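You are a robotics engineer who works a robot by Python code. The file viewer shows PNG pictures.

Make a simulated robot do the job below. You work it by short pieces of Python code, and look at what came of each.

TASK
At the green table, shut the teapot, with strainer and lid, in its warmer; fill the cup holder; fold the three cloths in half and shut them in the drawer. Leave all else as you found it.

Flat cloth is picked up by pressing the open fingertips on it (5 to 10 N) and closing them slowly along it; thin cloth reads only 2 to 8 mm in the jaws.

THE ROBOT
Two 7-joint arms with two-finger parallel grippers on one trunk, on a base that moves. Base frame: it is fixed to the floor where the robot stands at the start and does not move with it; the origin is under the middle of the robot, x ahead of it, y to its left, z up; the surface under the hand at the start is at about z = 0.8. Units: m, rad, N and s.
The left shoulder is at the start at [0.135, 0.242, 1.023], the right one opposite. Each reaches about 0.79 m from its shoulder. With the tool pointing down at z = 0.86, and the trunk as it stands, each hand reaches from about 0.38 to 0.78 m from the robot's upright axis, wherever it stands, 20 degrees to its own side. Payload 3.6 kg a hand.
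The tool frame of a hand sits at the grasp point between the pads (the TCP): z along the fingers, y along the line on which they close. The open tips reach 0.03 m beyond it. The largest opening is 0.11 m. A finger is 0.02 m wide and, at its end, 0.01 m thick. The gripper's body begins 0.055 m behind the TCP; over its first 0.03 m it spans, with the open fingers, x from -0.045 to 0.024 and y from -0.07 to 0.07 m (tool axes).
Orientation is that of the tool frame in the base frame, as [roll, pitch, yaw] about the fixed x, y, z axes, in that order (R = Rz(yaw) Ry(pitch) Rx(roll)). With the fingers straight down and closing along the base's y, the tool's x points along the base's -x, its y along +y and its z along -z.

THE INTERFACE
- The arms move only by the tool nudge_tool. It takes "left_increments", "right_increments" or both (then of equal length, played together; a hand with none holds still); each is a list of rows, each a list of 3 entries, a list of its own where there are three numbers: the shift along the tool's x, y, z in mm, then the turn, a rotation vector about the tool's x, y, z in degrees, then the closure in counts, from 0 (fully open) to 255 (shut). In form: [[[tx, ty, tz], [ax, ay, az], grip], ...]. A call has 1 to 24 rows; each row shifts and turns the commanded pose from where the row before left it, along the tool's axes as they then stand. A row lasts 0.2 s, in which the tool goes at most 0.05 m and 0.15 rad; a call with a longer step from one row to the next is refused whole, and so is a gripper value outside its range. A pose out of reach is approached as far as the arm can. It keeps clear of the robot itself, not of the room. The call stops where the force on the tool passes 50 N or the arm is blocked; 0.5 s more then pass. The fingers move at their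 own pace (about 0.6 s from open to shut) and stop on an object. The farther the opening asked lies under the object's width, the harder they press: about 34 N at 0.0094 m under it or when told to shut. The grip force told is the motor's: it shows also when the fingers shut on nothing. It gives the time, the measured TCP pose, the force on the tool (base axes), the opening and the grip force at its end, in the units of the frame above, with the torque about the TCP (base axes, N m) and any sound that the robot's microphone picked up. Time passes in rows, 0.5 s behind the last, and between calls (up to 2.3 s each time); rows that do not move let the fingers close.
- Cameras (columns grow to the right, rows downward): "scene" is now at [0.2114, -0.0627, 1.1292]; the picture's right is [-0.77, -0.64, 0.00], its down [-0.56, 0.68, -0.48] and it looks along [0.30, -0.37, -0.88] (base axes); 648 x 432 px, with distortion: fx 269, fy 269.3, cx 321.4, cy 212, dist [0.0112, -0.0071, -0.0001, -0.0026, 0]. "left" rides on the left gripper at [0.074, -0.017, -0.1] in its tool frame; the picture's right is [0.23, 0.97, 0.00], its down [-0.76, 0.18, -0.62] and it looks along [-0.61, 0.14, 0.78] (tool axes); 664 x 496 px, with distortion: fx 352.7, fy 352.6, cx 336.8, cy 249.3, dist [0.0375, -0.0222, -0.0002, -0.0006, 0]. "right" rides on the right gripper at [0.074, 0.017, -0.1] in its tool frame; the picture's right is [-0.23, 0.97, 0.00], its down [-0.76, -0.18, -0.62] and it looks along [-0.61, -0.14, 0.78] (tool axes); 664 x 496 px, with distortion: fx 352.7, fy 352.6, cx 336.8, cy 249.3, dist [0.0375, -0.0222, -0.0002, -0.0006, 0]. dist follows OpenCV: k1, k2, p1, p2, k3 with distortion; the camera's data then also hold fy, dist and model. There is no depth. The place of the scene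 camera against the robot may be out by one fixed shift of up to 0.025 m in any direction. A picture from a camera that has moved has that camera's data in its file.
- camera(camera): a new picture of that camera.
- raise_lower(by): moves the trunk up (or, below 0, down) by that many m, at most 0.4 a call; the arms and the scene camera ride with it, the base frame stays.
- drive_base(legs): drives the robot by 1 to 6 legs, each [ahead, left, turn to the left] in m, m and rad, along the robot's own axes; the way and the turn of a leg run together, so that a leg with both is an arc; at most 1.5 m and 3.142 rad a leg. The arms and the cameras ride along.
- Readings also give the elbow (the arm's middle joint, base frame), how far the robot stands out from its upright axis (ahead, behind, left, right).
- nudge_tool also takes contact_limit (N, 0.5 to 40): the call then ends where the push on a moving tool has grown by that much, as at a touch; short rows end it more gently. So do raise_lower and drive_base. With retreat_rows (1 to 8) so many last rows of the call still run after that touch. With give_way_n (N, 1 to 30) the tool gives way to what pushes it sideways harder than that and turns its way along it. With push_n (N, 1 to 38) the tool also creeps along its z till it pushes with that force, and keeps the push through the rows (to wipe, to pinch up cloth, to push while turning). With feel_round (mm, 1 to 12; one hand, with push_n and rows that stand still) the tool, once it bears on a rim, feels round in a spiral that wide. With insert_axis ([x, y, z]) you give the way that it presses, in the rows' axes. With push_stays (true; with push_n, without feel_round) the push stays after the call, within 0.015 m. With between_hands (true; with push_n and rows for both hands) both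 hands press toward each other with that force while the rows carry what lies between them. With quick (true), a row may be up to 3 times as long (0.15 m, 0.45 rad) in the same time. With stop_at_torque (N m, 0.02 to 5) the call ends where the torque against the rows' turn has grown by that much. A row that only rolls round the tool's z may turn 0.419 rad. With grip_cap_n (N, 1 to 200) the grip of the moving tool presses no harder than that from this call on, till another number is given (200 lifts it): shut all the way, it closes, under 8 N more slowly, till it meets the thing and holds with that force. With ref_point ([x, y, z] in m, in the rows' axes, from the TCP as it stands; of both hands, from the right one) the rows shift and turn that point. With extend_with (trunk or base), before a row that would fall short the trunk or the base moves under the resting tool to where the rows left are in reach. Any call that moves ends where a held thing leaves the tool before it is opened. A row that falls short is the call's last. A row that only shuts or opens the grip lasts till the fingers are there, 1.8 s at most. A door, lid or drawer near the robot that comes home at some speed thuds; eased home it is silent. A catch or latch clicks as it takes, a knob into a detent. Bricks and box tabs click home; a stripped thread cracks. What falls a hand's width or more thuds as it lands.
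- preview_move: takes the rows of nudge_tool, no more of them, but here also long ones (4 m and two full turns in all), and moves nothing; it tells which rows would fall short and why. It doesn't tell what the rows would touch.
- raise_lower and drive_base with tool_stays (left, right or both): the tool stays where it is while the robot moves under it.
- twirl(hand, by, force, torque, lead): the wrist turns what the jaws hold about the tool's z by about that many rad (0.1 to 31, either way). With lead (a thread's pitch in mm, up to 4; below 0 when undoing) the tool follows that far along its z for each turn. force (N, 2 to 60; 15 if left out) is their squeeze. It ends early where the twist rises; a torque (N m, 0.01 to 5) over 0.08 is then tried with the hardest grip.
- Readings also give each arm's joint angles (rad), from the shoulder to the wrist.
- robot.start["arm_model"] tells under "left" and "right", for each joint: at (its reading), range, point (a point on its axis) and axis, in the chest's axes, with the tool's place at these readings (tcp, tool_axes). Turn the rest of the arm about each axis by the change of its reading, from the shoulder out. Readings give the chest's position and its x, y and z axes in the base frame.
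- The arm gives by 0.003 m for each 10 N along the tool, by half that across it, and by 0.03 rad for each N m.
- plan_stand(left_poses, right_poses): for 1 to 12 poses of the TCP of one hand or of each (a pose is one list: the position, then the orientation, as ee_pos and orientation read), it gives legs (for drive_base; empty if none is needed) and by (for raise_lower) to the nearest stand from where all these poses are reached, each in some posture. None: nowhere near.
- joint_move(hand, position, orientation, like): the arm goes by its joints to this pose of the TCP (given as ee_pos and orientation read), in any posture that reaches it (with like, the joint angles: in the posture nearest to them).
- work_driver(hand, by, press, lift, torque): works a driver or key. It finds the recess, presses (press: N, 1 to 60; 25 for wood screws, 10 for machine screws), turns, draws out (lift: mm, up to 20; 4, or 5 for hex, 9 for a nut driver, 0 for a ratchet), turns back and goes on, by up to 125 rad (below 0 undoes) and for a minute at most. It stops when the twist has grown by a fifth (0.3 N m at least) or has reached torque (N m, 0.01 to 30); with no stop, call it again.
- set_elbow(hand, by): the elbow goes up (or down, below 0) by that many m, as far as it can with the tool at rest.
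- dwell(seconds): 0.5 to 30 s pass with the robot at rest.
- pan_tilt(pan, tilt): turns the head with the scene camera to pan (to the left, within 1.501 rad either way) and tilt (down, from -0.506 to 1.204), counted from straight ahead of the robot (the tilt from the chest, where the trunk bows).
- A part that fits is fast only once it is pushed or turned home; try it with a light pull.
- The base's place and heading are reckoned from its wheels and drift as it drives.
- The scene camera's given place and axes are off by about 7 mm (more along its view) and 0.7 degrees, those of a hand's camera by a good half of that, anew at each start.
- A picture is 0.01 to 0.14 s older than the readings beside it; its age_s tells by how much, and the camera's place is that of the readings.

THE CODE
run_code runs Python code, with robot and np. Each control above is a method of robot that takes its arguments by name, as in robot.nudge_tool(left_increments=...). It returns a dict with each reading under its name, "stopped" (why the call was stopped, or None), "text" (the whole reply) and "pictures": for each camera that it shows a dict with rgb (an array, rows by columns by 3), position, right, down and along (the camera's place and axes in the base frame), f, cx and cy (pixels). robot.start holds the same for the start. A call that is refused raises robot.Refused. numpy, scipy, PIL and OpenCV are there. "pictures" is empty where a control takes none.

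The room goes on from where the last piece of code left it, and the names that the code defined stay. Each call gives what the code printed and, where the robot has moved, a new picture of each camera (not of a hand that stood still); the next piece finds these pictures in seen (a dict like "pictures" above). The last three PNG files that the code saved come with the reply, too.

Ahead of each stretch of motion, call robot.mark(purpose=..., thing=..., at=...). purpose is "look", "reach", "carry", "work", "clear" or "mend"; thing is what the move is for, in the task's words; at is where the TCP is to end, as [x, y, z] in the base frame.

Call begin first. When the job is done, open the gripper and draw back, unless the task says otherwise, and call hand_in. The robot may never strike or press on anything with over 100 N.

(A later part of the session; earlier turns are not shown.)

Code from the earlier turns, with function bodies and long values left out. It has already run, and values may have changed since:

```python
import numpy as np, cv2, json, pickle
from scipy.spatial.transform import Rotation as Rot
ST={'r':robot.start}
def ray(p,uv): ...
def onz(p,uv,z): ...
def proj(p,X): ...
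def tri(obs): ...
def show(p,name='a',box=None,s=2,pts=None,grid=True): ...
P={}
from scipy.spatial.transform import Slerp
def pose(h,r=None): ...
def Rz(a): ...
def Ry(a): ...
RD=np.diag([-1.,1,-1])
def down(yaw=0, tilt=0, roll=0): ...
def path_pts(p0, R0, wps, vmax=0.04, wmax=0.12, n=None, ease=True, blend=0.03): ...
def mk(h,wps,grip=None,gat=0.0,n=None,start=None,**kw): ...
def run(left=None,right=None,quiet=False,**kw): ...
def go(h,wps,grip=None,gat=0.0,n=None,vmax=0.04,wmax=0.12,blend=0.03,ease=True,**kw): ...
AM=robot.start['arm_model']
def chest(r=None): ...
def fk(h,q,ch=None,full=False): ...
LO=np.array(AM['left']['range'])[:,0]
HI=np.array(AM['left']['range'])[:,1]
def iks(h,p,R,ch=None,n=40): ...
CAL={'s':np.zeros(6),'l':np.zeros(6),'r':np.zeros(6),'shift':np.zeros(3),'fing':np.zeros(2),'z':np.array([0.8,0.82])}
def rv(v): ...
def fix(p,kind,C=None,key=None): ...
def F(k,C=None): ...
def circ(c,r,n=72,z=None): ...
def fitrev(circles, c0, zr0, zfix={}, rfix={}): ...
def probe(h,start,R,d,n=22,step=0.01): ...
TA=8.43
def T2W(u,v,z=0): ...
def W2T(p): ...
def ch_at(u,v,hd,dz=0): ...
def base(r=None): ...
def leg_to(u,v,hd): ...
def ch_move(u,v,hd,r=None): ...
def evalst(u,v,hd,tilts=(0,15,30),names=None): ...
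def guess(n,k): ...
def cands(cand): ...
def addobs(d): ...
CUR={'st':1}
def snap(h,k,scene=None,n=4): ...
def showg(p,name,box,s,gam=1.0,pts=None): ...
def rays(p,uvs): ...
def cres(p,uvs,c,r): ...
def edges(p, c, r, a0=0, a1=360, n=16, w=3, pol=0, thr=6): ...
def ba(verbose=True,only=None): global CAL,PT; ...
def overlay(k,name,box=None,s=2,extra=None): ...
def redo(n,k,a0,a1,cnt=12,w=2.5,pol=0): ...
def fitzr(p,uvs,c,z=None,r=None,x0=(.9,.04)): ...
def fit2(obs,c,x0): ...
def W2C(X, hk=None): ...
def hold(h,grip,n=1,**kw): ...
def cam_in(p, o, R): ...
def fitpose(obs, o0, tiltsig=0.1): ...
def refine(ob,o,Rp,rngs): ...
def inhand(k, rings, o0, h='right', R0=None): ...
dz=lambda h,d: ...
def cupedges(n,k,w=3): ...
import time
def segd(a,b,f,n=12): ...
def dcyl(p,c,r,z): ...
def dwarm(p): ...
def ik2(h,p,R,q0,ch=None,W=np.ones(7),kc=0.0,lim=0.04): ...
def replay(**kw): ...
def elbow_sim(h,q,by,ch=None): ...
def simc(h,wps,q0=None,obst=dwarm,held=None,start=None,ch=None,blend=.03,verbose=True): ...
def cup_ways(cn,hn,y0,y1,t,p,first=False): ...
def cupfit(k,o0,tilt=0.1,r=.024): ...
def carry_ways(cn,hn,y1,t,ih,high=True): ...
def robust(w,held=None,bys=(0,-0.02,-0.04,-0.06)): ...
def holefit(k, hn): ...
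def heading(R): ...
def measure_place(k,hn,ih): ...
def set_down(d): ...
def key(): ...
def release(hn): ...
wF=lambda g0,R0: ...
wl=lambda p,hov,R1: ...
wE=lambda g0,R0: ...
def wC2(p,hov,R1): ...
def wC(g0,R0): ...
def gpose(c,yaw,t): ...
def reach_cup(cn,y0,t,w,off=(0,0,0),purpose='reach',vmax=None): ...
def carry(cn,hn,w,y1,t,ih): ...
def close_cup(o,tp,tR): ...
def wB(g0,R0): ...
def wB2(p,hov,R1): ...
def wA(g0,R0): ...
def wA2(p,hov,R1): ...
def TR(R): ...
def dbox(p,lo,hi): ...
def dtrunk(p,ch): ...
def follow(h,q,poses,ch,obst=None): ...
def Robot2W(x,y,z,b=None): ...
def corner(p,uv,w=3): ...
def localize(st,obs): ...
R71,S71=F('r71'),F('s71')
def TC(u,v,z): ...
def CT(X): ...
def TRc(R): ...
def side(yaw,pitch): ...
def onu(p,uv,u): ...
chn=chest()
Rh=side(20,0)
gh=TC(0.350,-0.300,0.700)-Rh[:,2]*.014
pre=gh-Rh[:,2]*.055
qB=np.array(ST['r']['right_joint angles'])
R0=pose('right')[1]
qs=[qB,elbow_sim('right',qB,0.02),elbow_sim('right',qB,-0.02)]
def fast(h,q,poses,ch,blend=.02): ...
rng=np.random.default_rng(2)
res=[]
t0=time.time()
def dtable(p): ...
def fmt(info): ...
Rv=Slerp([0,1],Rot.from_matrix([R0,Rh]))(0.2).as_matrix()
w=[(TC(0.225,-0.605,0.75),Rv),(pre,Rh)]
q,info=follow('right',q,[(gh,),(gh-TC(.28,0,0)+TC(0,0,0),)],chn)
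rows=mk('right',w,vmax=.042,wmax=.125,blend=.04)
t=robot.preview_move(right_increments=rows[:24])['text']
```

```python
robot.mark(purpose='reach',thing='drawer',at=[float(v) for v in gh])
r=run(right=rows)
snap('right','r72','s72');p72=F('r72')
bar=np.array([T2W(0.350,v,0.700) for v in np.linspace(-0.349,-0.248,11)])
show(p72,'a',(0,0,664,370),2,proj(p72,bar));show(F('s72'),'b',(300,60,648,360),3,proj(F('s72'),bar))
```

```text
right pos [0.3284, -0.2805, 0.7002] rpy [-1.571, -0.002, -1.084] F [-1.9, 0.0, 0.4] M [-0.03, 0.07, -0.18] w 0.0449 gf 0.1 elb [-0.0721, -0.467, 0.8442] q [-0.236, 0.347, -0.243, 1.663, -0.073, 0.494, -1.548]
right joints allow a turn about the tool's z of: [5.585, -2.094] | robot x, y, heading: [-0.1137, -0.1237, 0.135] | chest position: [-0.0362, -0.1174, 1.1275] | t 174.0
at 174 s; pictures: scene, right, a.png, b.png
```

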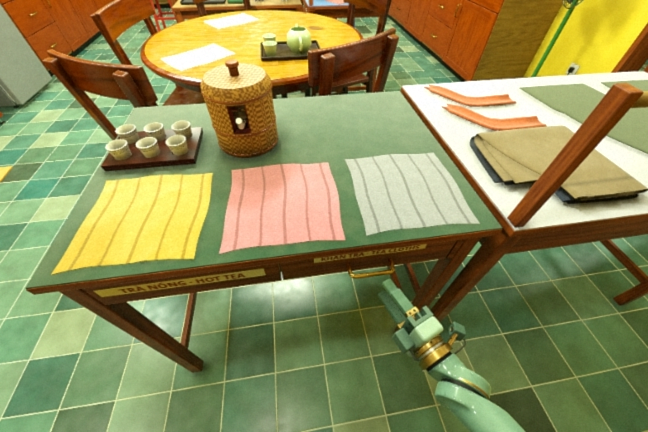

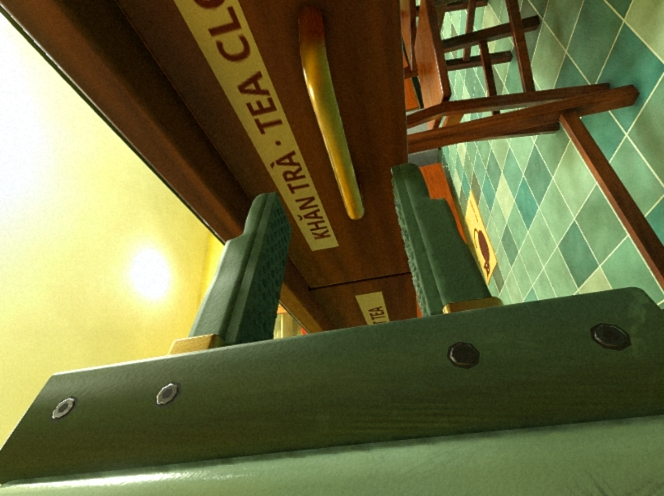

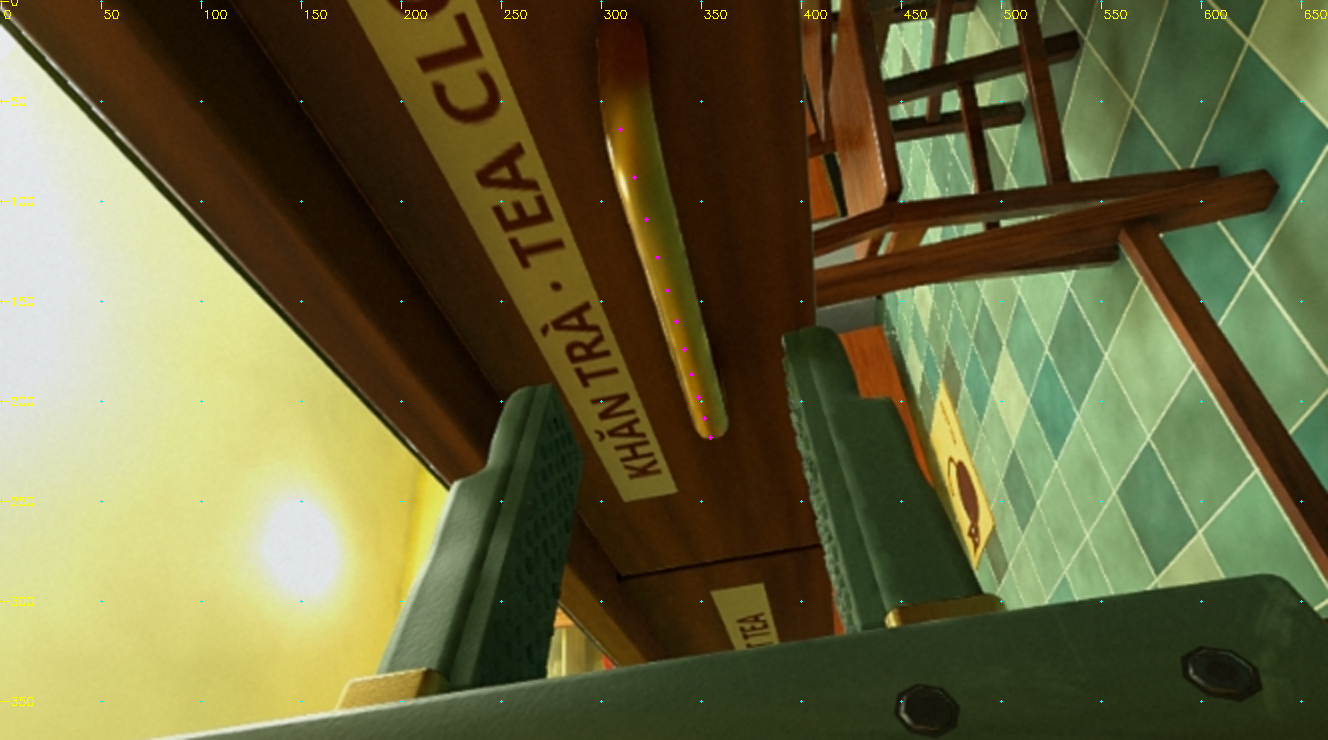

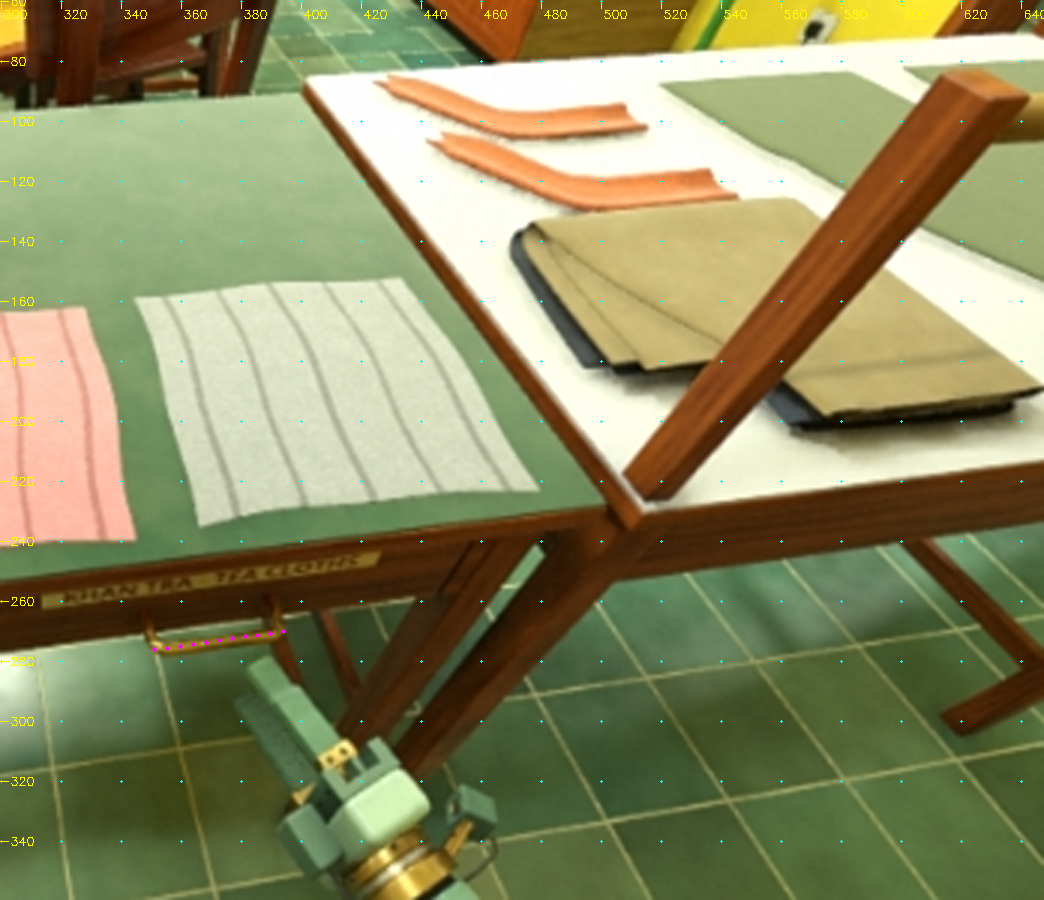

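```python
import time
print(gh, pose('right'))
```

```text
[ 0.3768 -0.2559  0.7   ] (array([ 0.3284, -0.2805,  0.7002]), array([[ 0.4678,  0.0008,  0.8838],
       [-0.8838, -0.0019,  0.4678],
       [ 0.002 , -1.    , -0.0002]]))
at 174 s; pictures: none, as the robot has not moved
```

```python
show(P['r72'],'a',s=1.5);show(P['s72'],'b',s=2)
```

```text
at 174 s; pictures: a.png, b.png
```

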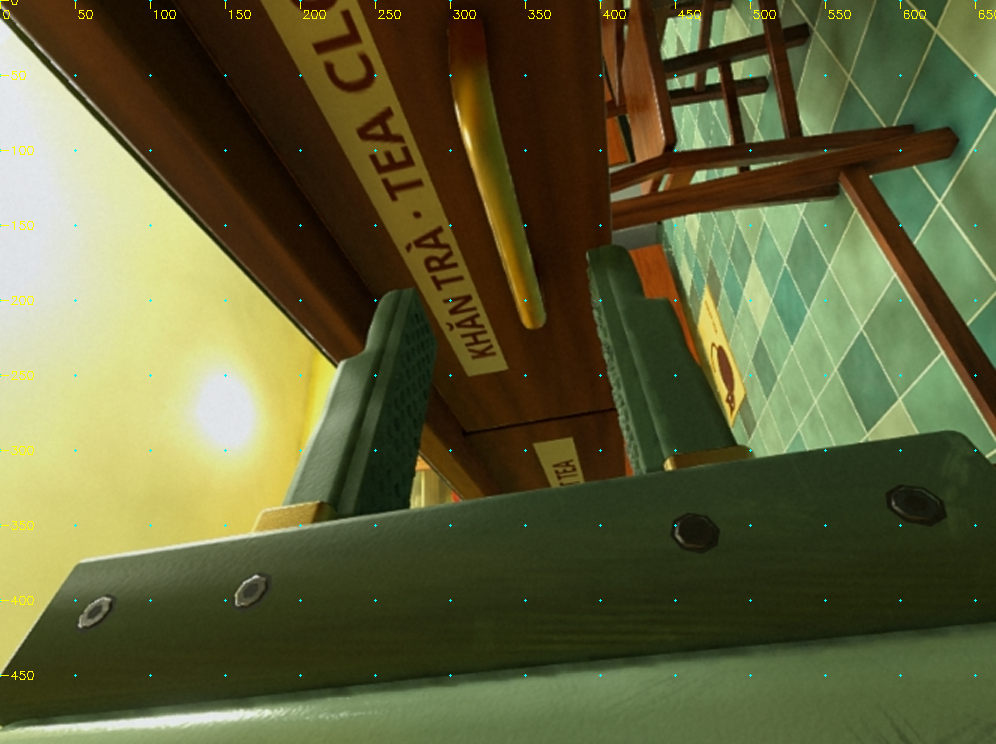

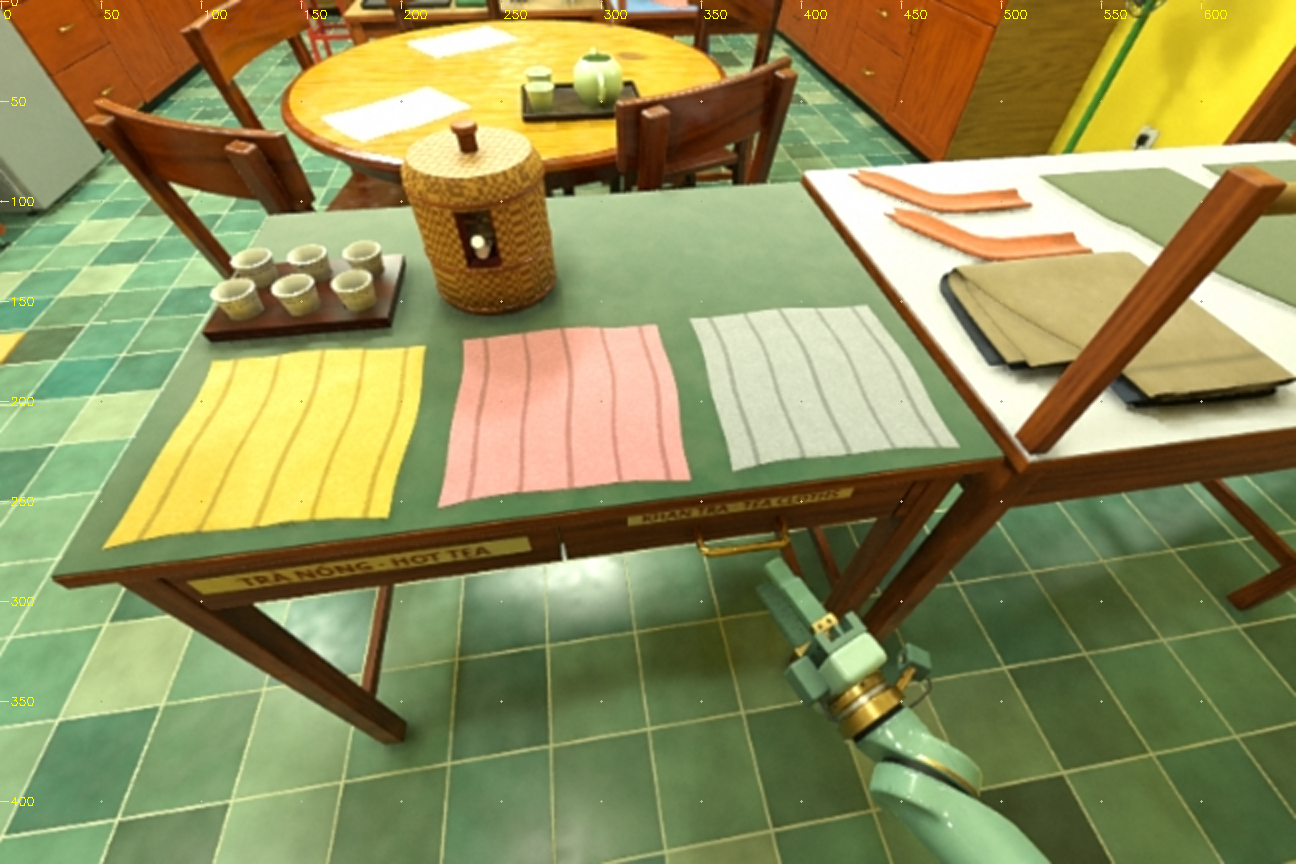

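```python
g=gh+np.array([0,0,-0.0008])
robot.mark(purpose='reach',thing='drawer',at=[float(x) for x in g])
r=go('right',[(g,)],n=5,contact_limit=8)
if not r.get('stopped'):
    r=hold('right',255,1,grip_cap_n=200)
k=key();print(k)
snap('right','r80','s80');show(P['r80'],'a',s=1.5)
```

```text
right pos [0.3766, -0.2564, 0.6992] rpy [-1.572, 0.0, -1.082] F [-2.1, 0.5, 0.6] M [-0.04, 0.08, -0.25] w 0.0449 gf 0.1 elb [-0.0302, -0.4469, 0.8281] q [-0.079, 0.304, -0.284, 1.569, -0.073, 0.421, -1.51]
right joints allow a turn about the tool's z of: [5.585, -2.094] | robot x, y, heading: [-0.1137, -0.1237, 0.135] | chest position: [-0.0361, -0.1174, 1.1275] | t 176.7
right pos [0.3768, -0.2569, 0.6983] rpy [-1.571, 0.0, -1.084] F [-0.5, -0.2, 0.6] M [0.01, 0.18, -0.16] w 0.0097 gf 34.3 elb [-0.0302, -0.4469, 0.8281] q [-0.079, 0.302, -0.283, 1.566, -0.077, 0.428, -1.513]
right joints allow a turn about the tool's z of: [5.585, -2.094] | robot x, y, heading: [-0.1136, -0.1237, 0.135] | chest position: [-0.0357, -0.1177, 1.1274] | t 177.4
r55
at 177 s; pictures: scene, right, a.png
```

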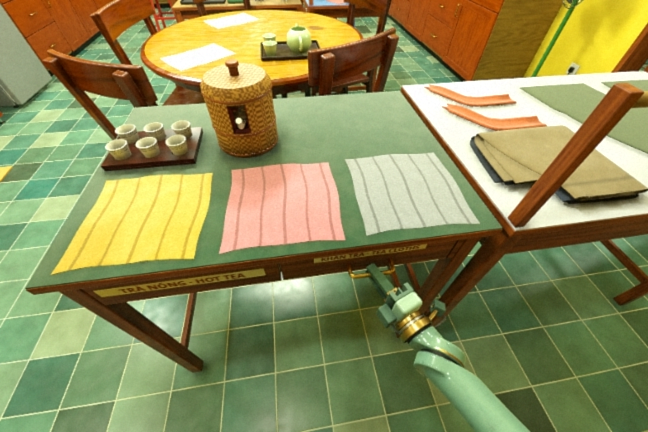

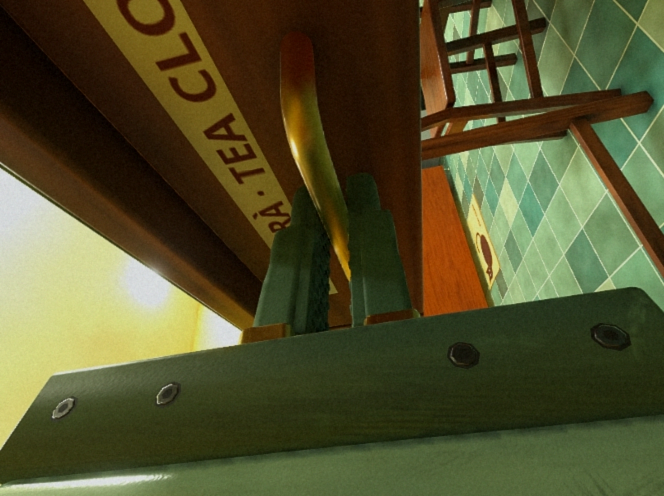

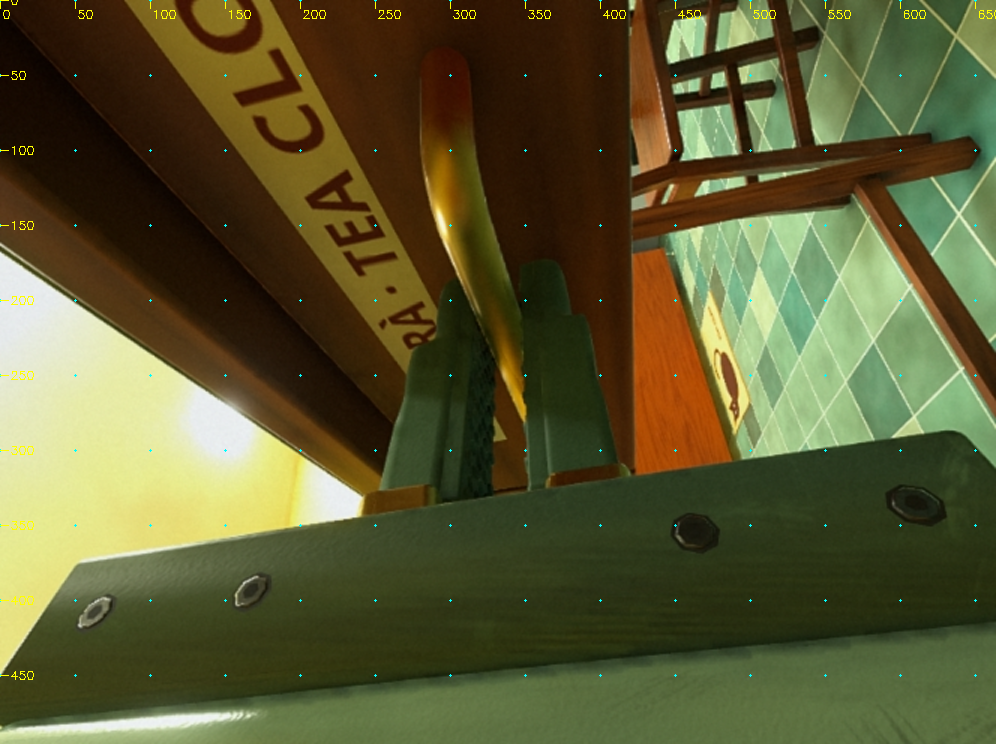

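```python
p0,R0=pose('right');U=TRc(np.eye(3))[:,0];V=TRc(np.eye(3))[:,1];hp0=p0.copy()
robot.mark(purpose='work',thing='drawer',at=[float(x) for x in p0-U*0.26])
r=go('right',[(p0-U*0.14,)],vmax=0.018,give_way_n=8)
snap('right','r81','s81');show(P['s81'],'a',box=(200,150,520,400),s=4);print(CT(pose('right')[0]),CT(p0))
```

```text
right pos [0.2381, -0.2759, 0.6982] rpy [-1.567, -0.002, -1.084] F [-0.2, 4.0, 0.9] M [-0.13, 0.22, -0.6] w 0.0097 gf 33.8 elb [-0.1412, -0.4589, 0.8729] q [-0.48, 0.286, -0.213, 1.751, -0.175, 0.646, -1.651]
right joints allow a turn about the tool's z of: [5.76, -1.92] | robot x, y, heading: [-0.1136, -0.1237, 0.135] | chest position: [-0.036, -0.1175, 1.1275] | t 179.8
[ 0.1967 -0.3052  0.6982] [ 0.3367 -0.3058  0.6983]
at 180 s; pictures: scene, right, a.png
```

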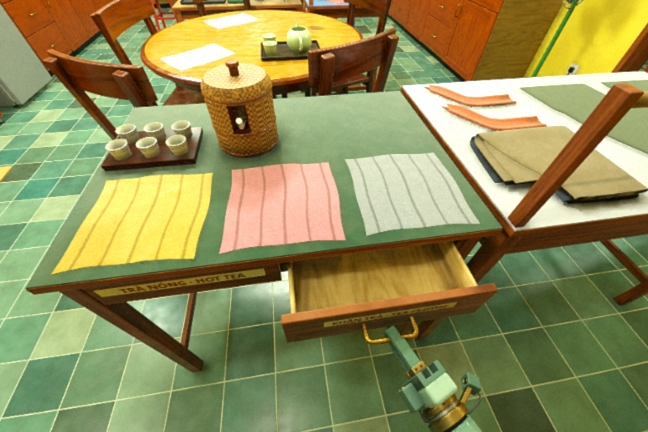

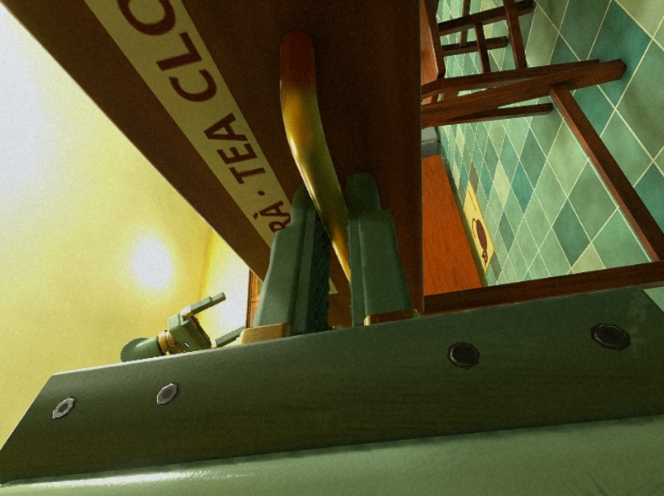

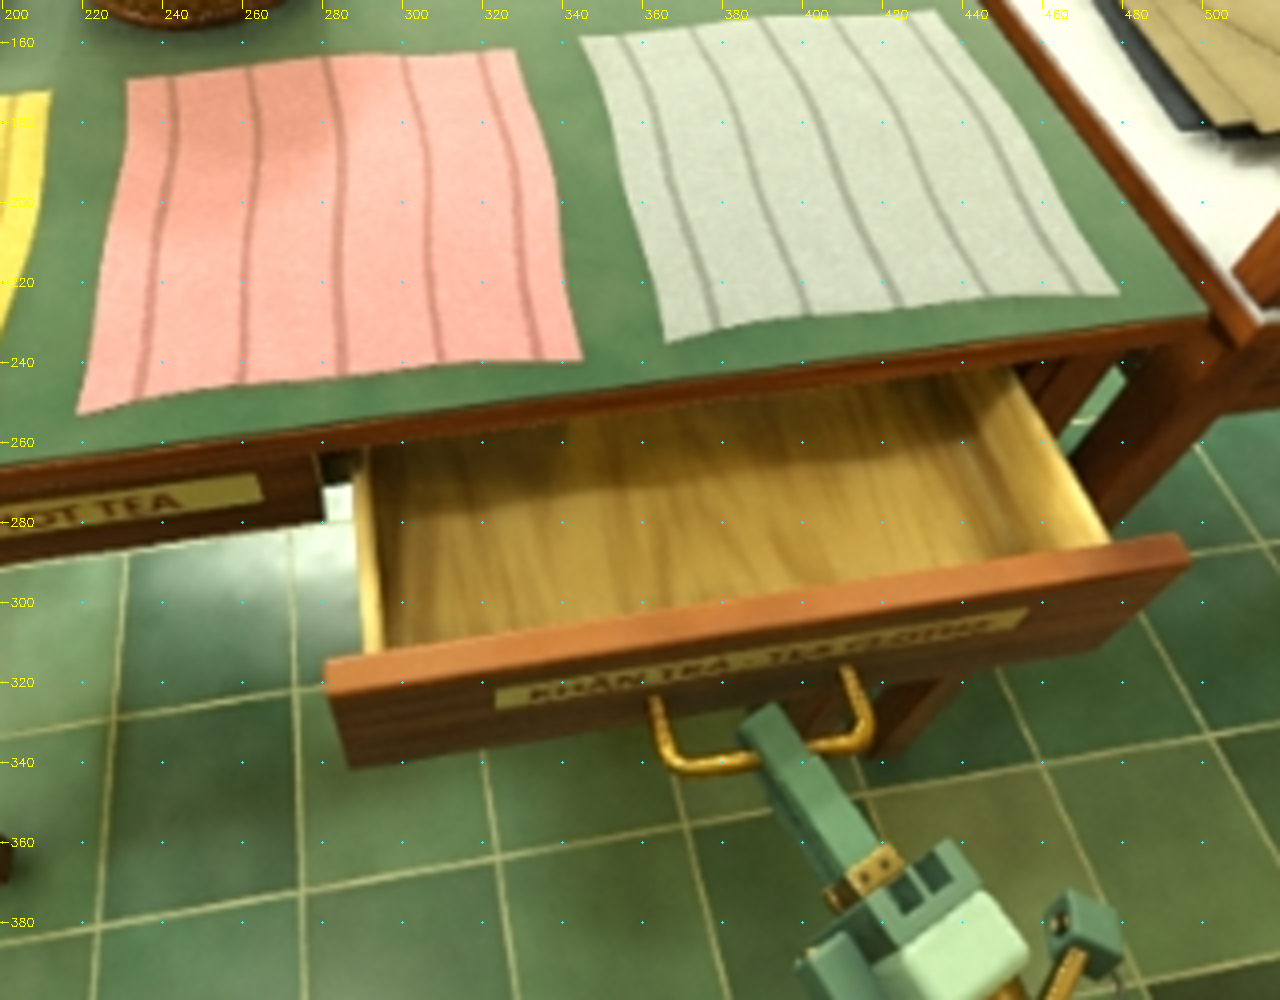

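```python
p0,R0=pose('right')
r=go('right',[(p0-U*0.14+V*0.002,)],vmax=0.012,ease=False,contact_limit=10)
snap('right','r82','s82');show(P['s82'],'a',box=(220,180,580,432),s=3.5);print(CT(pose('right')[0]),CT(hp0))
```

```text
right pos [0.0998, -0.2949, 0.6982] rpy [-1.566, -0.002, -1.082] F [0.1, 0.1, 0.5] M [-0.05, 0.2, -0.18] w 0.0097 gf 34.0 elb [-0.2119, -0.4611, 0.9369] q [-0.794, 0.26, -0.192, 1.723, -0.314, 1.025, -1.845]
right joints allow a turn about the tool's z of: [6.283, -1.571] | robot x, y, heading: [-0.1137, -0.1237, 0.135] | chest position: [-0.0361, -0.1177, 1.1275] | t 185.9
[ 0.0571 -0.3047  0.6982] [ 0.3367 -0.3058  0.6983]
at 186 s; pictures: scene, right, a.png
```

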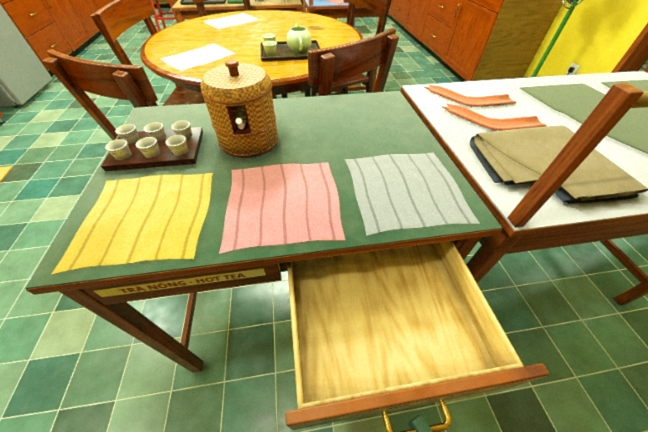

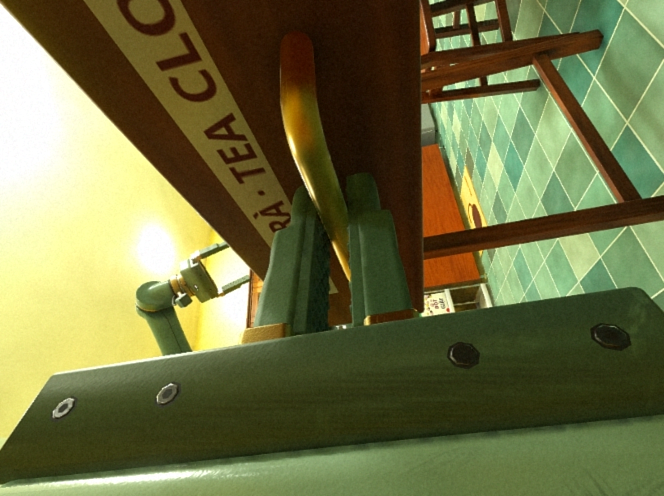

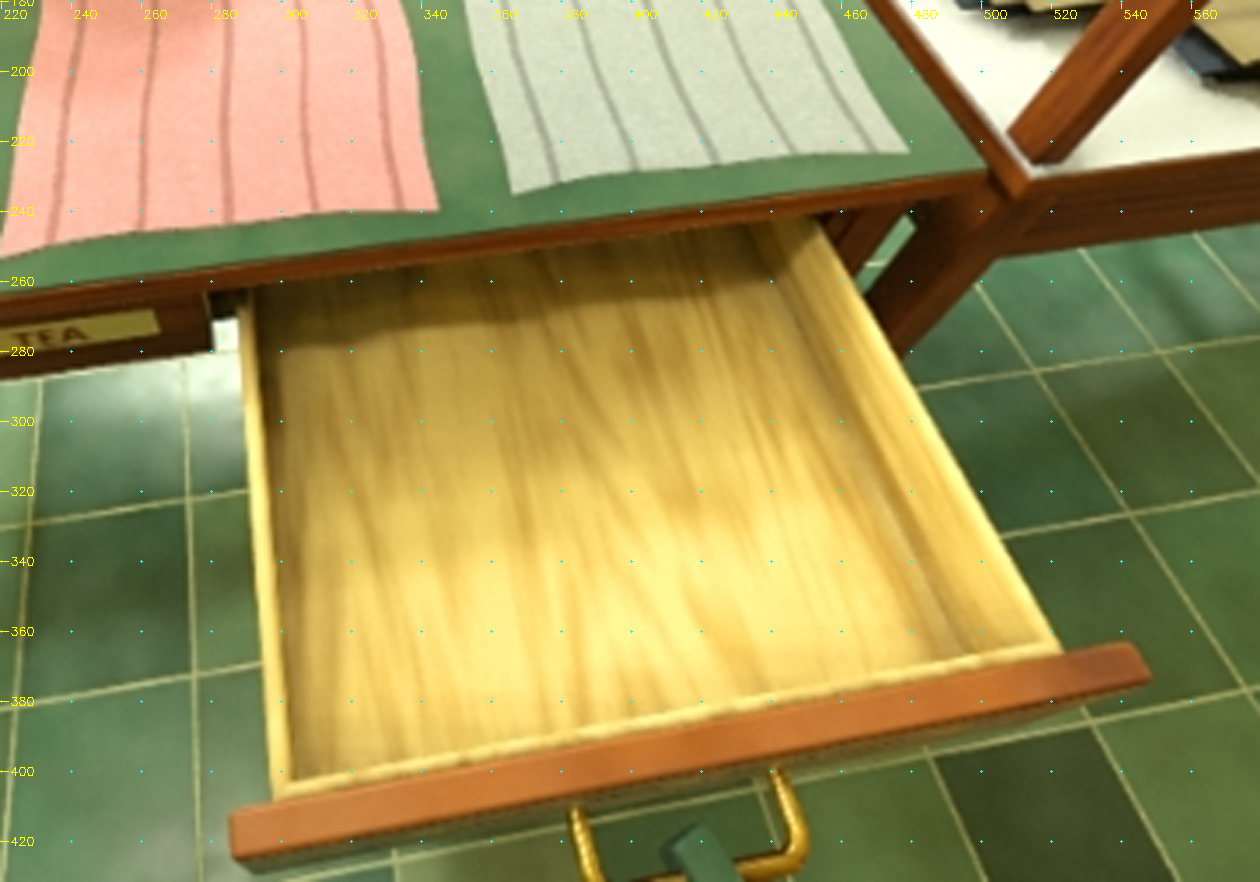

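```python
def mv(k,du):
    p=dict(F(k));p['position']=np.array(p['position'])+T2W(du,0,0)-T2W(0,0,0);return p
A=mv('s81',-0.14);B=F('s82')
# front panel top corners: near-left, far-left, near-right, far-right
pa={'nl':(280.7,323),'fl':(280.2,314.5),'nr':(496.5,290),'fr':(493,282.3)}
pb={'nl':(286.2,425),'fl':(285.2,411.5),'nr':(548,373.7),'fr':(542,363)}
for n in pa:
    X,res=tri([(A,pa[n]),(B,pb[n])]);print(n,W2T(X).round(4),res)
for z in(.745,.75,.755):
    print(z,[W2T(onz(B,uv,z)).round(3)[:2] for uv in[(297.7,407.5),(302.5,402.5),(288,264),(291.5,263),(453.5,241),(522.5,365.5),(516.5,362)]])
print(ST['r']['text'])
import matplotlib
```

```text
nl [ 0.1061 -0.0936  0.7712] [array([ 0.2, -0. ]), array([-0.2,  0. ])]
fl [ 0.1217 -0.0932  0.7693] [array([ 0.1, -0. ]), array([-0.1,  0. ])]
nr [ 0.1051 -0.5006  0.7699] [array([ 0.1, -0. ]), array([-0.2,  0. ])]
fr [ 0.12   -0.5012  0.7713] [array([-0.2,  0.1]), array([ 0.3, -0.1])]
0.745 [array([ 0.126, -0.11 ]), array([ 0.131, -0.118]), array([ 0.376, -0.113]), array([ 0.377, -0.121]), array([ 0.378, -0.49 ]), array([ 0.124, -0.486]), array([ 0.131, -0.479])]
0.75 [array([ 0.125, -0.11 ]), array([ 0.13 , -0.118]), array([ 0.373, -0.113]), array([ 0.374, -0.121]), array([ 0.375, -0.487]), array([ 0.124, -0.482]), array([ 0.13 , -0.476])]
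0.755 [array([ 0.125, -0.111]), array([ 0.13 , -0.118]), array([ 0.37 , -0.113]), array([ 0.371, -0.121]), array([ 0.372, -0.483]), array([ 0.123, -0.479]), array([ 0.129, -0.472])]
time_s: 185.9
left_ee_pos: [0.3978, 0.3657, 1.0901]
left_orientation: [3.141, 0.438, -2.656]
left_contact_force: [0.2, 0.2, -0.5]
left_moment: [-0.02, -0.01, -0.02]
left_grip_width: 0.11
left_grasp_force: 0.1
left_joint angles: [2.142, 1.131, -1.609, 1.655, -2.334, 1.897, -2.901]
left_elbow: [0.062, 0.4119, 1.1791]
right_ee_pos: [0.0998, -0.2949, 0.6982]
right_orientation: [-1.566, -0.002, -1.082]
right_contact_force: [0.1, 0.1, 0.5]
right_moment: [-0.05, 0.2, -0.18]
right_grip_width: 0.0097
right_grasp_force: 34.0
right_joint angles: [-0.794, 0.26, -0.192, 1.723, -0.314, 1.025, -1.845]
right_elbow: [-0.2119, -0.4611, 0.9369]
right joints allow a turn about the tool's z of: [6.283, -1.571]
trunk travel left (down, up): [-0.241, 0.522]
robot x, y, heading: [-0.1137, -0.1237, 0.135]
stands out: [0.61, 0.3, 0.58, 0.38]
chest position: [-0.0361, -0.1177, 1.1275]
chest axes: [[0.9696, 0.1321, -0.2061], [-0.135, 0.9908, 0.0], [0.2043, 0.0279, 0.9785]]
head pan, tilt: [-0.152, 0.85]
Traceback (most recent call last):
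  File "code107", line 12, in <module>
    import matplotlib
ModuleNotFoundError: No module named 'matplotlib'
at 186 s; pictures: none, as the robot has not moved
```

```python
im=P['s82']['rgb'].astype(float)
def enh(im,box,s,name,lo=None,hi=None):
    x0,y0,x1,y1=box;c=im[y0:y1,x0:x1].astype(float);l=np.percentile(c,2,axis=(0,1));h=np.percentile(c,98,axis=(0,1))
    o=np.clip((im-l)/(h-l),0,1)*255;show(o.astype(np.uint8),name,box,s)
enh(im,(420,230,560,390),6,'a');enh(im,(270,250,370,430),5,'b')
```

```text
at 186 s; pictures: a.png, b.png
```

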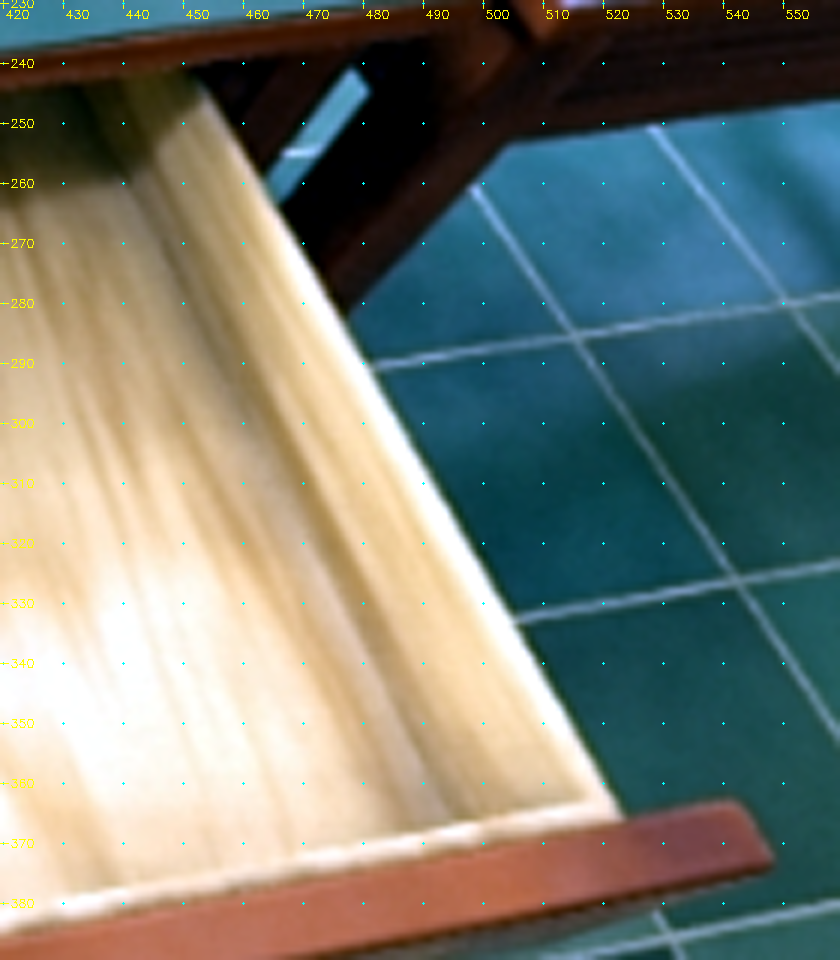

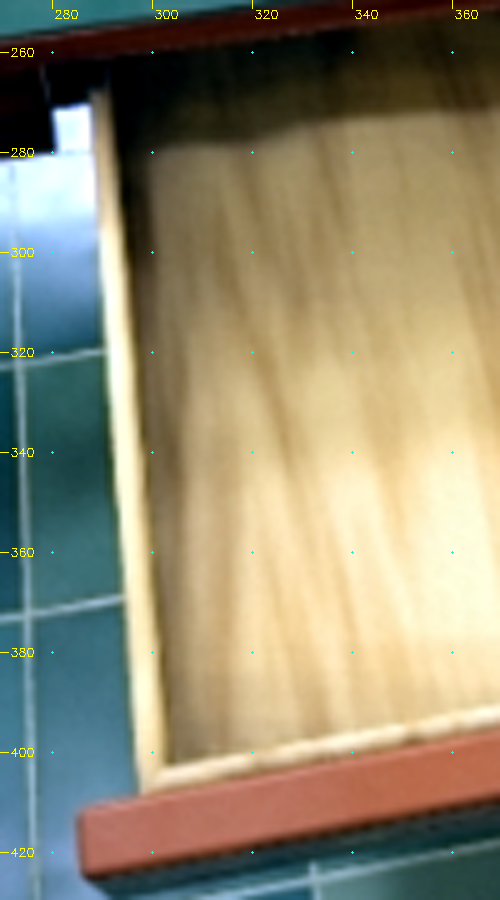

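```python
def onv(p,uv,v):
    d=W2T(ray(p,uv));o=W2T(p['position']);return o+d*(v-o[1])/d[1]
for uv in[(495.5,367),(467,300),(448,266),(482,335)]: print(onv(B,uv,-0.477).round(3))
print(W2T(B['position']))
for h in('left','right'):
    print(h,AM[h]['range'])
print(LO,HI)
print(RD, TRc(down(90)).round(2))
```

```text
[ 0.136 -0.477  0.683]
[ 0.258 -0.477  0.703]
[ 0.342 -0.477  0.699]
[ 0.19  -0.477  0.692]
[ 0.0746 -0.1363  1.2493]
left [[-1.15192, 2.96706], [-0.40143, 2.56563], [-2.56563, 2.56563], [0.03491, 2.51327], [-2.86234, 2.86234], [-2.86234, 2.86234], [-3.00197, 3.00197]]
right [[-1.15192, 2.96706], [-0.40143, 2.56563], [-2.56563, 2.56563], [0.03491, 2.51327], [-2.86234, 2.86234], [-2.86234, 2.86234], [-3.00197, 3.00197]]
[-1.1519 -0.4014 -2.5656  0.0349 -2.8623 -2.8623 -3.002 ] [2.9671 2.5656 2.5656 2.5133 2.8623 2.8623 3.002 ]
[[-1.  0.  0.]
 [ 0.  1.  0.]
 [ 0.  0. -1.]] [[ 0.14 -0.99  0.  ]
 [-0.99 -0.14  0.  ]
 [ 0.    0.   -1.  ]]
at 186 s; pictures: none, as the robot has not moved
```

```python
def ddraw(p):
    t=CT(p)
    return min(dbox(t,(.105,-.501,.67),(.121,-.093,.77)),dbox(t,(.121,-.485,.67),(.131,-.11,.749)),dbox(t,(.121,-.118,.67),(.5,-.11,.749)),dbox(t,(.121,-.485,.67),(.5,-.476,.749)),dbox(t,(.121,-.485,.67),(.5,-.11,.68)))
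def dwarm2(p):
    t=CT(p);return min(np.hypot(max(0,np.hypot(t[0]-.76,t[1]+.035)-.09),max(0,t[2]-1.015)),dbox(t,(.65,-.06,.9),(.7,-.01,.94)),dbox(t,(.677,.09,.8),(.82,.33,.88)))
def dtab2(p):
    t=CT(p);return min(dbox(t,(.363,-.568,.77),(1.0,.35,.80)),dbox(t,(.385,-.093,.665),(1.0,.34,.80)),dbox(t,(.353,-1.6,.66),(1.0,-.59,.80)),dbox(t,(.355,-.63,.8),(.387,-.596,1.5)),dbox(t,(.37,-.65,0),(.43,-.50,.77)))
dall=lambda p:min(ddraw(p),dwarm2(p),dtab2(p))
ch=chest()
qr=np.array(ST['r']['right_joint angles']);ql=np.array(ST['r']['left_joint angles'])
p0,R0=pose('right')
def PD(lean=0,yaw=0): return side(yaw,90-lean)
print(np.abs(PD()-TRc(down(90))).max())
wr=[(p0-R0[:,2]*.035,R0),(TC(.035,-.315,.83),side(18,12)),(TC(.27,-.28,.90),side(10,42)),(TC(.509,-.208,.88),PD()),(TC(.509,-.208,.83),PD())]
q=qr
for i,w in enumerate(wr):
    q,info=follow('right',q,[w],ch,dall);print(q.round(2),fmt(info))
qrp=q
wl=[(TC(.509,-.02,.89),PD()),(TC(.509,-.02,.83),PD())]
q=ql
for i,w in enumerate(wl):
    q,info=follow('left',q,[w],ch,dall);print(q.round(2),fmt(info))
qlp=q
for h,q,dv in(('right',qrp,-.094),('left',qlp,.094)):
    print(h)
    for w in[(TC(.49,-.114+dv,.97),PD()),(TC(.33,-.297+dv,.95),PD()),(TC(.33,-.297+dv,.81),PD(10)),(TC(.24,-.297+dv,.72),PD(30)),(TC(.2,-.297+dv,.86),PD(30))]:
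        q,info=follow(h,q,[w],ch,dall);print(q.round(2),fmt(info))
```

```text
2.220446049250313e-16
[-0.85  0.28 -0.18  1.68 -0.34  1.14 -1.89] {'err': 0.0, 'm': 0.3, 'trunk': 0.045, 'obst': 0.103, 'jump': 0.06, 'elb': array([-0.29, -0.43,  0.95])}
[-1.07  0.93 -0.55  2.39  0.75  1.02 -2.88] {'err': 0.0002, 'm': 0.07, 'trunk': 0.046, 'obst': 0.115, 'jump': 0.58, 'elb': array([-0.22, -0.59,  1.04])}
[-0.92  0.39 -0.15  2.39  1.29  0.2  -2.9 ] {'err': 0.2231, 'm': 0.1, 'trunk': 0.032, 'obst': 0.083, 'jump': 0.37, 'elb': array([-0.29, -0.46,  0.97])}
[ 1.23 -0.28 -0.02  0.9   0.87 -2.53 -0.37] {'err': 0.0269, 'm': 0.05, 'trunk': -0.011, 'obst': 0.02, 'jump': 0.59, 'elb': array([ 0.23, -0.27,  0.99])}
[ 1.18 -0.23 -0.13  0.83  0.82 -2.3  -0.48] {'err': 0.0, 'm': 0.14, 'trunk': 0.171, 'obst': 0.075, 'jump': 0.08, 'elb': array([ 0.23, -0.28,  0.98])}
[ 1.63  0.17 -1.42  0.92 -2.39  1.93 -1.45] {'err': 0.0, 'm': 0.22, 'trunk': 0.224, 'obst': 0.095, 'jump': 0.12, 'elb': array([0.28, 0.15, 1.08])}
[ 1.52  0.13 -1.41  0.84 -2.41  1.81 -1.44] {'err': 0.0, 'm': 0.45, 'trunk': 0.22, 'obst': 0.075, 'jump': 0.04, 'elb': array([0.27, 0.14, 1.05])}
right
[ 1.46 -0.34  0.13  0.76  0.9  -2.71 -0.25] {'err': 0.0328, 'm': 0.06, 'trunk': 0.164, 'obst': 0.098, 'jump': 0.14, 'elb': array([ 0.25, -0.26,  1.06])}
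[ 1.18 -0.34  0.79  1.65  0.16 -2.71 -1.36] {'err': 0.1219, 'm': 0.06, 'trunk': 0.14, 'obst': 0.078, 'jump': 0.28, 'elb': array([ 0.23, -0.27,  0.97])}
[ 0.53 -0.34  0.38  2.07  0.83 -2.81 -0.88] {'err': 0.0223, 'm': 0.05, 'trunk': 0.052, 'obst': 0.032, 'jump': 0.14, 'elb': array([ 0.08, -0.26,  0.85])}
[-0.22  0.05  0.12  2.29  0.61 -1.61 -1.16] {'err': 0.0, 'm': 0.14, 'trunk': 0.024, 'obst': 0.023, 'jump': 0.22, 'elb': array([-0.14, -0.37,  0.83])}
[ 0.21 -0.27  0.43  2.46  1.06 -2.6  -1.01] {'err': 0.0773, 'm': 0.06, 'trunk': -0.004, 'obst': 0.031, 'jump': 0.35, 'elb': array([-0.01, -0.28,  0.82])}
left
[ 1.78  0.23 -1.43  1.08 -2.35  2.09 -1.44] {'err': 0.0, 'm': 0.46, 'trunk': 0.224, 'obst': 0.09, 'jump': 0.07, 'elb': array([0.28, 0.17, 1.13])}
[ 1.67 -0.08 -1.4   1.42 -2.45  2.15 -0.84] {'err': 0.0, 'm': 0.33, 'trunk': 0.191, 'obst': 0.148, 'jump': 0.08, 'elb': array([0.28, 0.07, 1.1 ])}
[ 1.41 -0.06 -1.56  1.46 -2.72  1.88 -0.65] {'err': 0.0, 'm': 0.14, 'trunk': 0.19, 'obst': 0.065, 'jump': 0.05, 'elb': array([0.26, 0.08, 1.01])}
[ 1.56 -0.3  -2.23  1.66 -2.8   1.6   0.26] {'err': 0.0, 'm': 0.06, 'trunk': 0.089, 'obst': 0.023, 'jump': 0.17, 'elb': array([0.25, 0.01, 1.04])}
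[ 1.88 -0.3  -1.95  1.99 -2.62  1.85  0.23] {'err': 0.0, 'm': 0.08, 'trunk': 0.021, 'obst': 0.031, 'jump': 0.07, 'elb': array([0.26, 0.01, 1.14])}
at 186 s; pictures: none, as the robot has not moved
```

```python
def PDs(lean,s,yaw=0):
    R=side(yaw,90-lean);return R if s>0 else R@Rz(180)
def seqposes(vp,vd,s,lean=30):
    return [(TC(.49,vp,.96),PDs(5,s)),(TC(.335,vd,.95),PDs(10,s)),(TC(.335,vd,.81),PDs(15,s)),(TC(.25,vd,.72),PDs(lean,s)),(TC(.22,vd,.80),PDs(lean,s)),(TC(.27,vd,.92),PDs(lean-10,s))]
t0=time.time()
SOL={}
for s in(1,-1):
    sols=iks('right',TC(.509,-.208,.83),PDs(0,s),ch,n=60)
    for q in sols:
        q2,err,m,L,n=fast('right',q,seqposes(-.208,-.38,s),ch)
        J=fk('right',q,ch,True)[2]
        print(s,q.round(2),'elb',W2T(J[3]).round(2),'->',q2.round(2),'err %.3f m %.2f L %.2f'%(err,m,L))
    SOL[s]=sols
print(time.time()-t0)
```

```text
1 [ 1.64  0.14 -1.69  0.83  2.05 -1.65 -0.37] elb [ 0.27 -0.37  1.08] -> [ 1.63  1.15 -2.3   2.42  0.61 -1.31  0.53] err 0.026 m 0.10 L 0.41
1 [ 1.17 -0.3   0.05  0.83  0.62 -2.28 -0.57] elb [ 0.23 -0.26  0.98] -> [ 1.24 -0.36  0.06  1.09  0.94 -2.79 -0.22] err 0.015 m 0.05 L 0.19
1 [ 1.17 -0.29  0.02  0.84  2.13  2.29  0.92] elb [ 0.23 -0.27  0.98] -> [ 1.23 -0.24 -0.14  1.02  2.02  2.64  0.73] err 0.015 m 0.13 L 0.18
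1 [ 1.3   0.02 -0.8   0.83  1.45 -2.13 -0.29] elb [ 0.25 -0.34  1.  ] -> [ 0.31  1.14 -0.81  2.42  0.74 -1.5   0.04] err 0.026 m 0.10 L 0.57
1 [ 1.65  0.14 -1.73  0.84 -2.03  1.62  1.79] elb [ 0.27 -0.37  1.08] -> [ 1.45  1.14 -1.91  2.21 -2.8   1.21  2.59] err 0.027 m 0.06 L 0.19
-1 [ 1.18 -0.23 -0.13  0.83  2.28  2.3  -2.16] elb [ 0.23 -0.28  0.98] -> [ 1.28  0.33 -0.75  1.57  2.82  2.77 -1.98] err 0.011 m 0.04 L 0.30
-1 [ 1.66  0.14 -1.74  0.83  2.09 -1.62  2.75] elb [ 0.27 -0.37  1.08] -> [ 2.42  0.9  -2.48  2.13  1.86 -1.12  2.95] err 0.012 m 0.05 L 0.15
-1 [ 1.18 -0.33  0.11  0.83  0.54 -2.27  2.53] elb [ 0.23 -0.26  0.98] -> [ 1.24 -0.34  0.04  1.09  0.99 -2.8   2.94] err 0.015 m 0.06 L 0.20
-1 [ 1.71  0.12 -1.88  0.84 -1.85  1.54 -1.33] elb [ 0.27 -0.37  1.09] -> [ 1.64  1.09 -2.13  2.21 -2.77  1.15 -0.43] err 0.028 m 0.09 L 0.21
5.125600337982178
at 186 s; pictures: none, as the robot has not moved
```

```python
HPTS=np.array([(x,y,z) for x in(-.045,.024) for y in(-.07,0,.07) for z in(-.055,-.09)]+[(x,y,.03) for x in(-.01,.01) for y in(-.04,.04)])
def handclr(h,p,R,f):
    sg=1 if h=='right' else -1
    return min(min(f(p+R@v) for v in HPTS),f(p+R@np.array([.078,sg*.017,-.103]))-.028)
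def srl(yaw,pitch,roll): return side(yaw,pitch)@Rz(roll)
p0,R0=pose('right');pb=p0-R0[:,2]*.035
qb,_,_,_,_=fast('right',qr,[(pb,R0)],ch)
res=[];t0=time.time();rg=np.random.default_rng(1)
while time.time()-t0<50:
    a=rg.uniform([-.01,-.55,.80,-10,0,-50, .13,-.52,.87,-20,25,-50],[.06,-.25,.90,60,45,50, .38,-.15,.96,60,90,50])
    w=[(TC(*a[:3]),srl(*a[3:6])),(TC(*a[6:9]),srl(*a[9:12])),(TC(.509,-.208,.875),PD())]
    q,err,m,L,n=fast('right',qb,w,ch)
    if err<.003: res.append((n,m,L,a,q))
print(len(res))
for n,m,L,a,q in sorted(res,key=lambda x:x[0])[:25]: print(n,'m %.2f L %.2f'%(m,L),a.round(2),q.round(2))
```

```text
1
36 m 0.04 L 0.42 [  0.02  -0.44   0.81  54.81  24.1  -45.02   0.35  -0.5    0.93  30.05  25.2    2.22] [ 1.49  0.13 -1.14  0.9  -2.74  2.07  1.55]
at 186 s; pictures: none, as the robot has not moved
```

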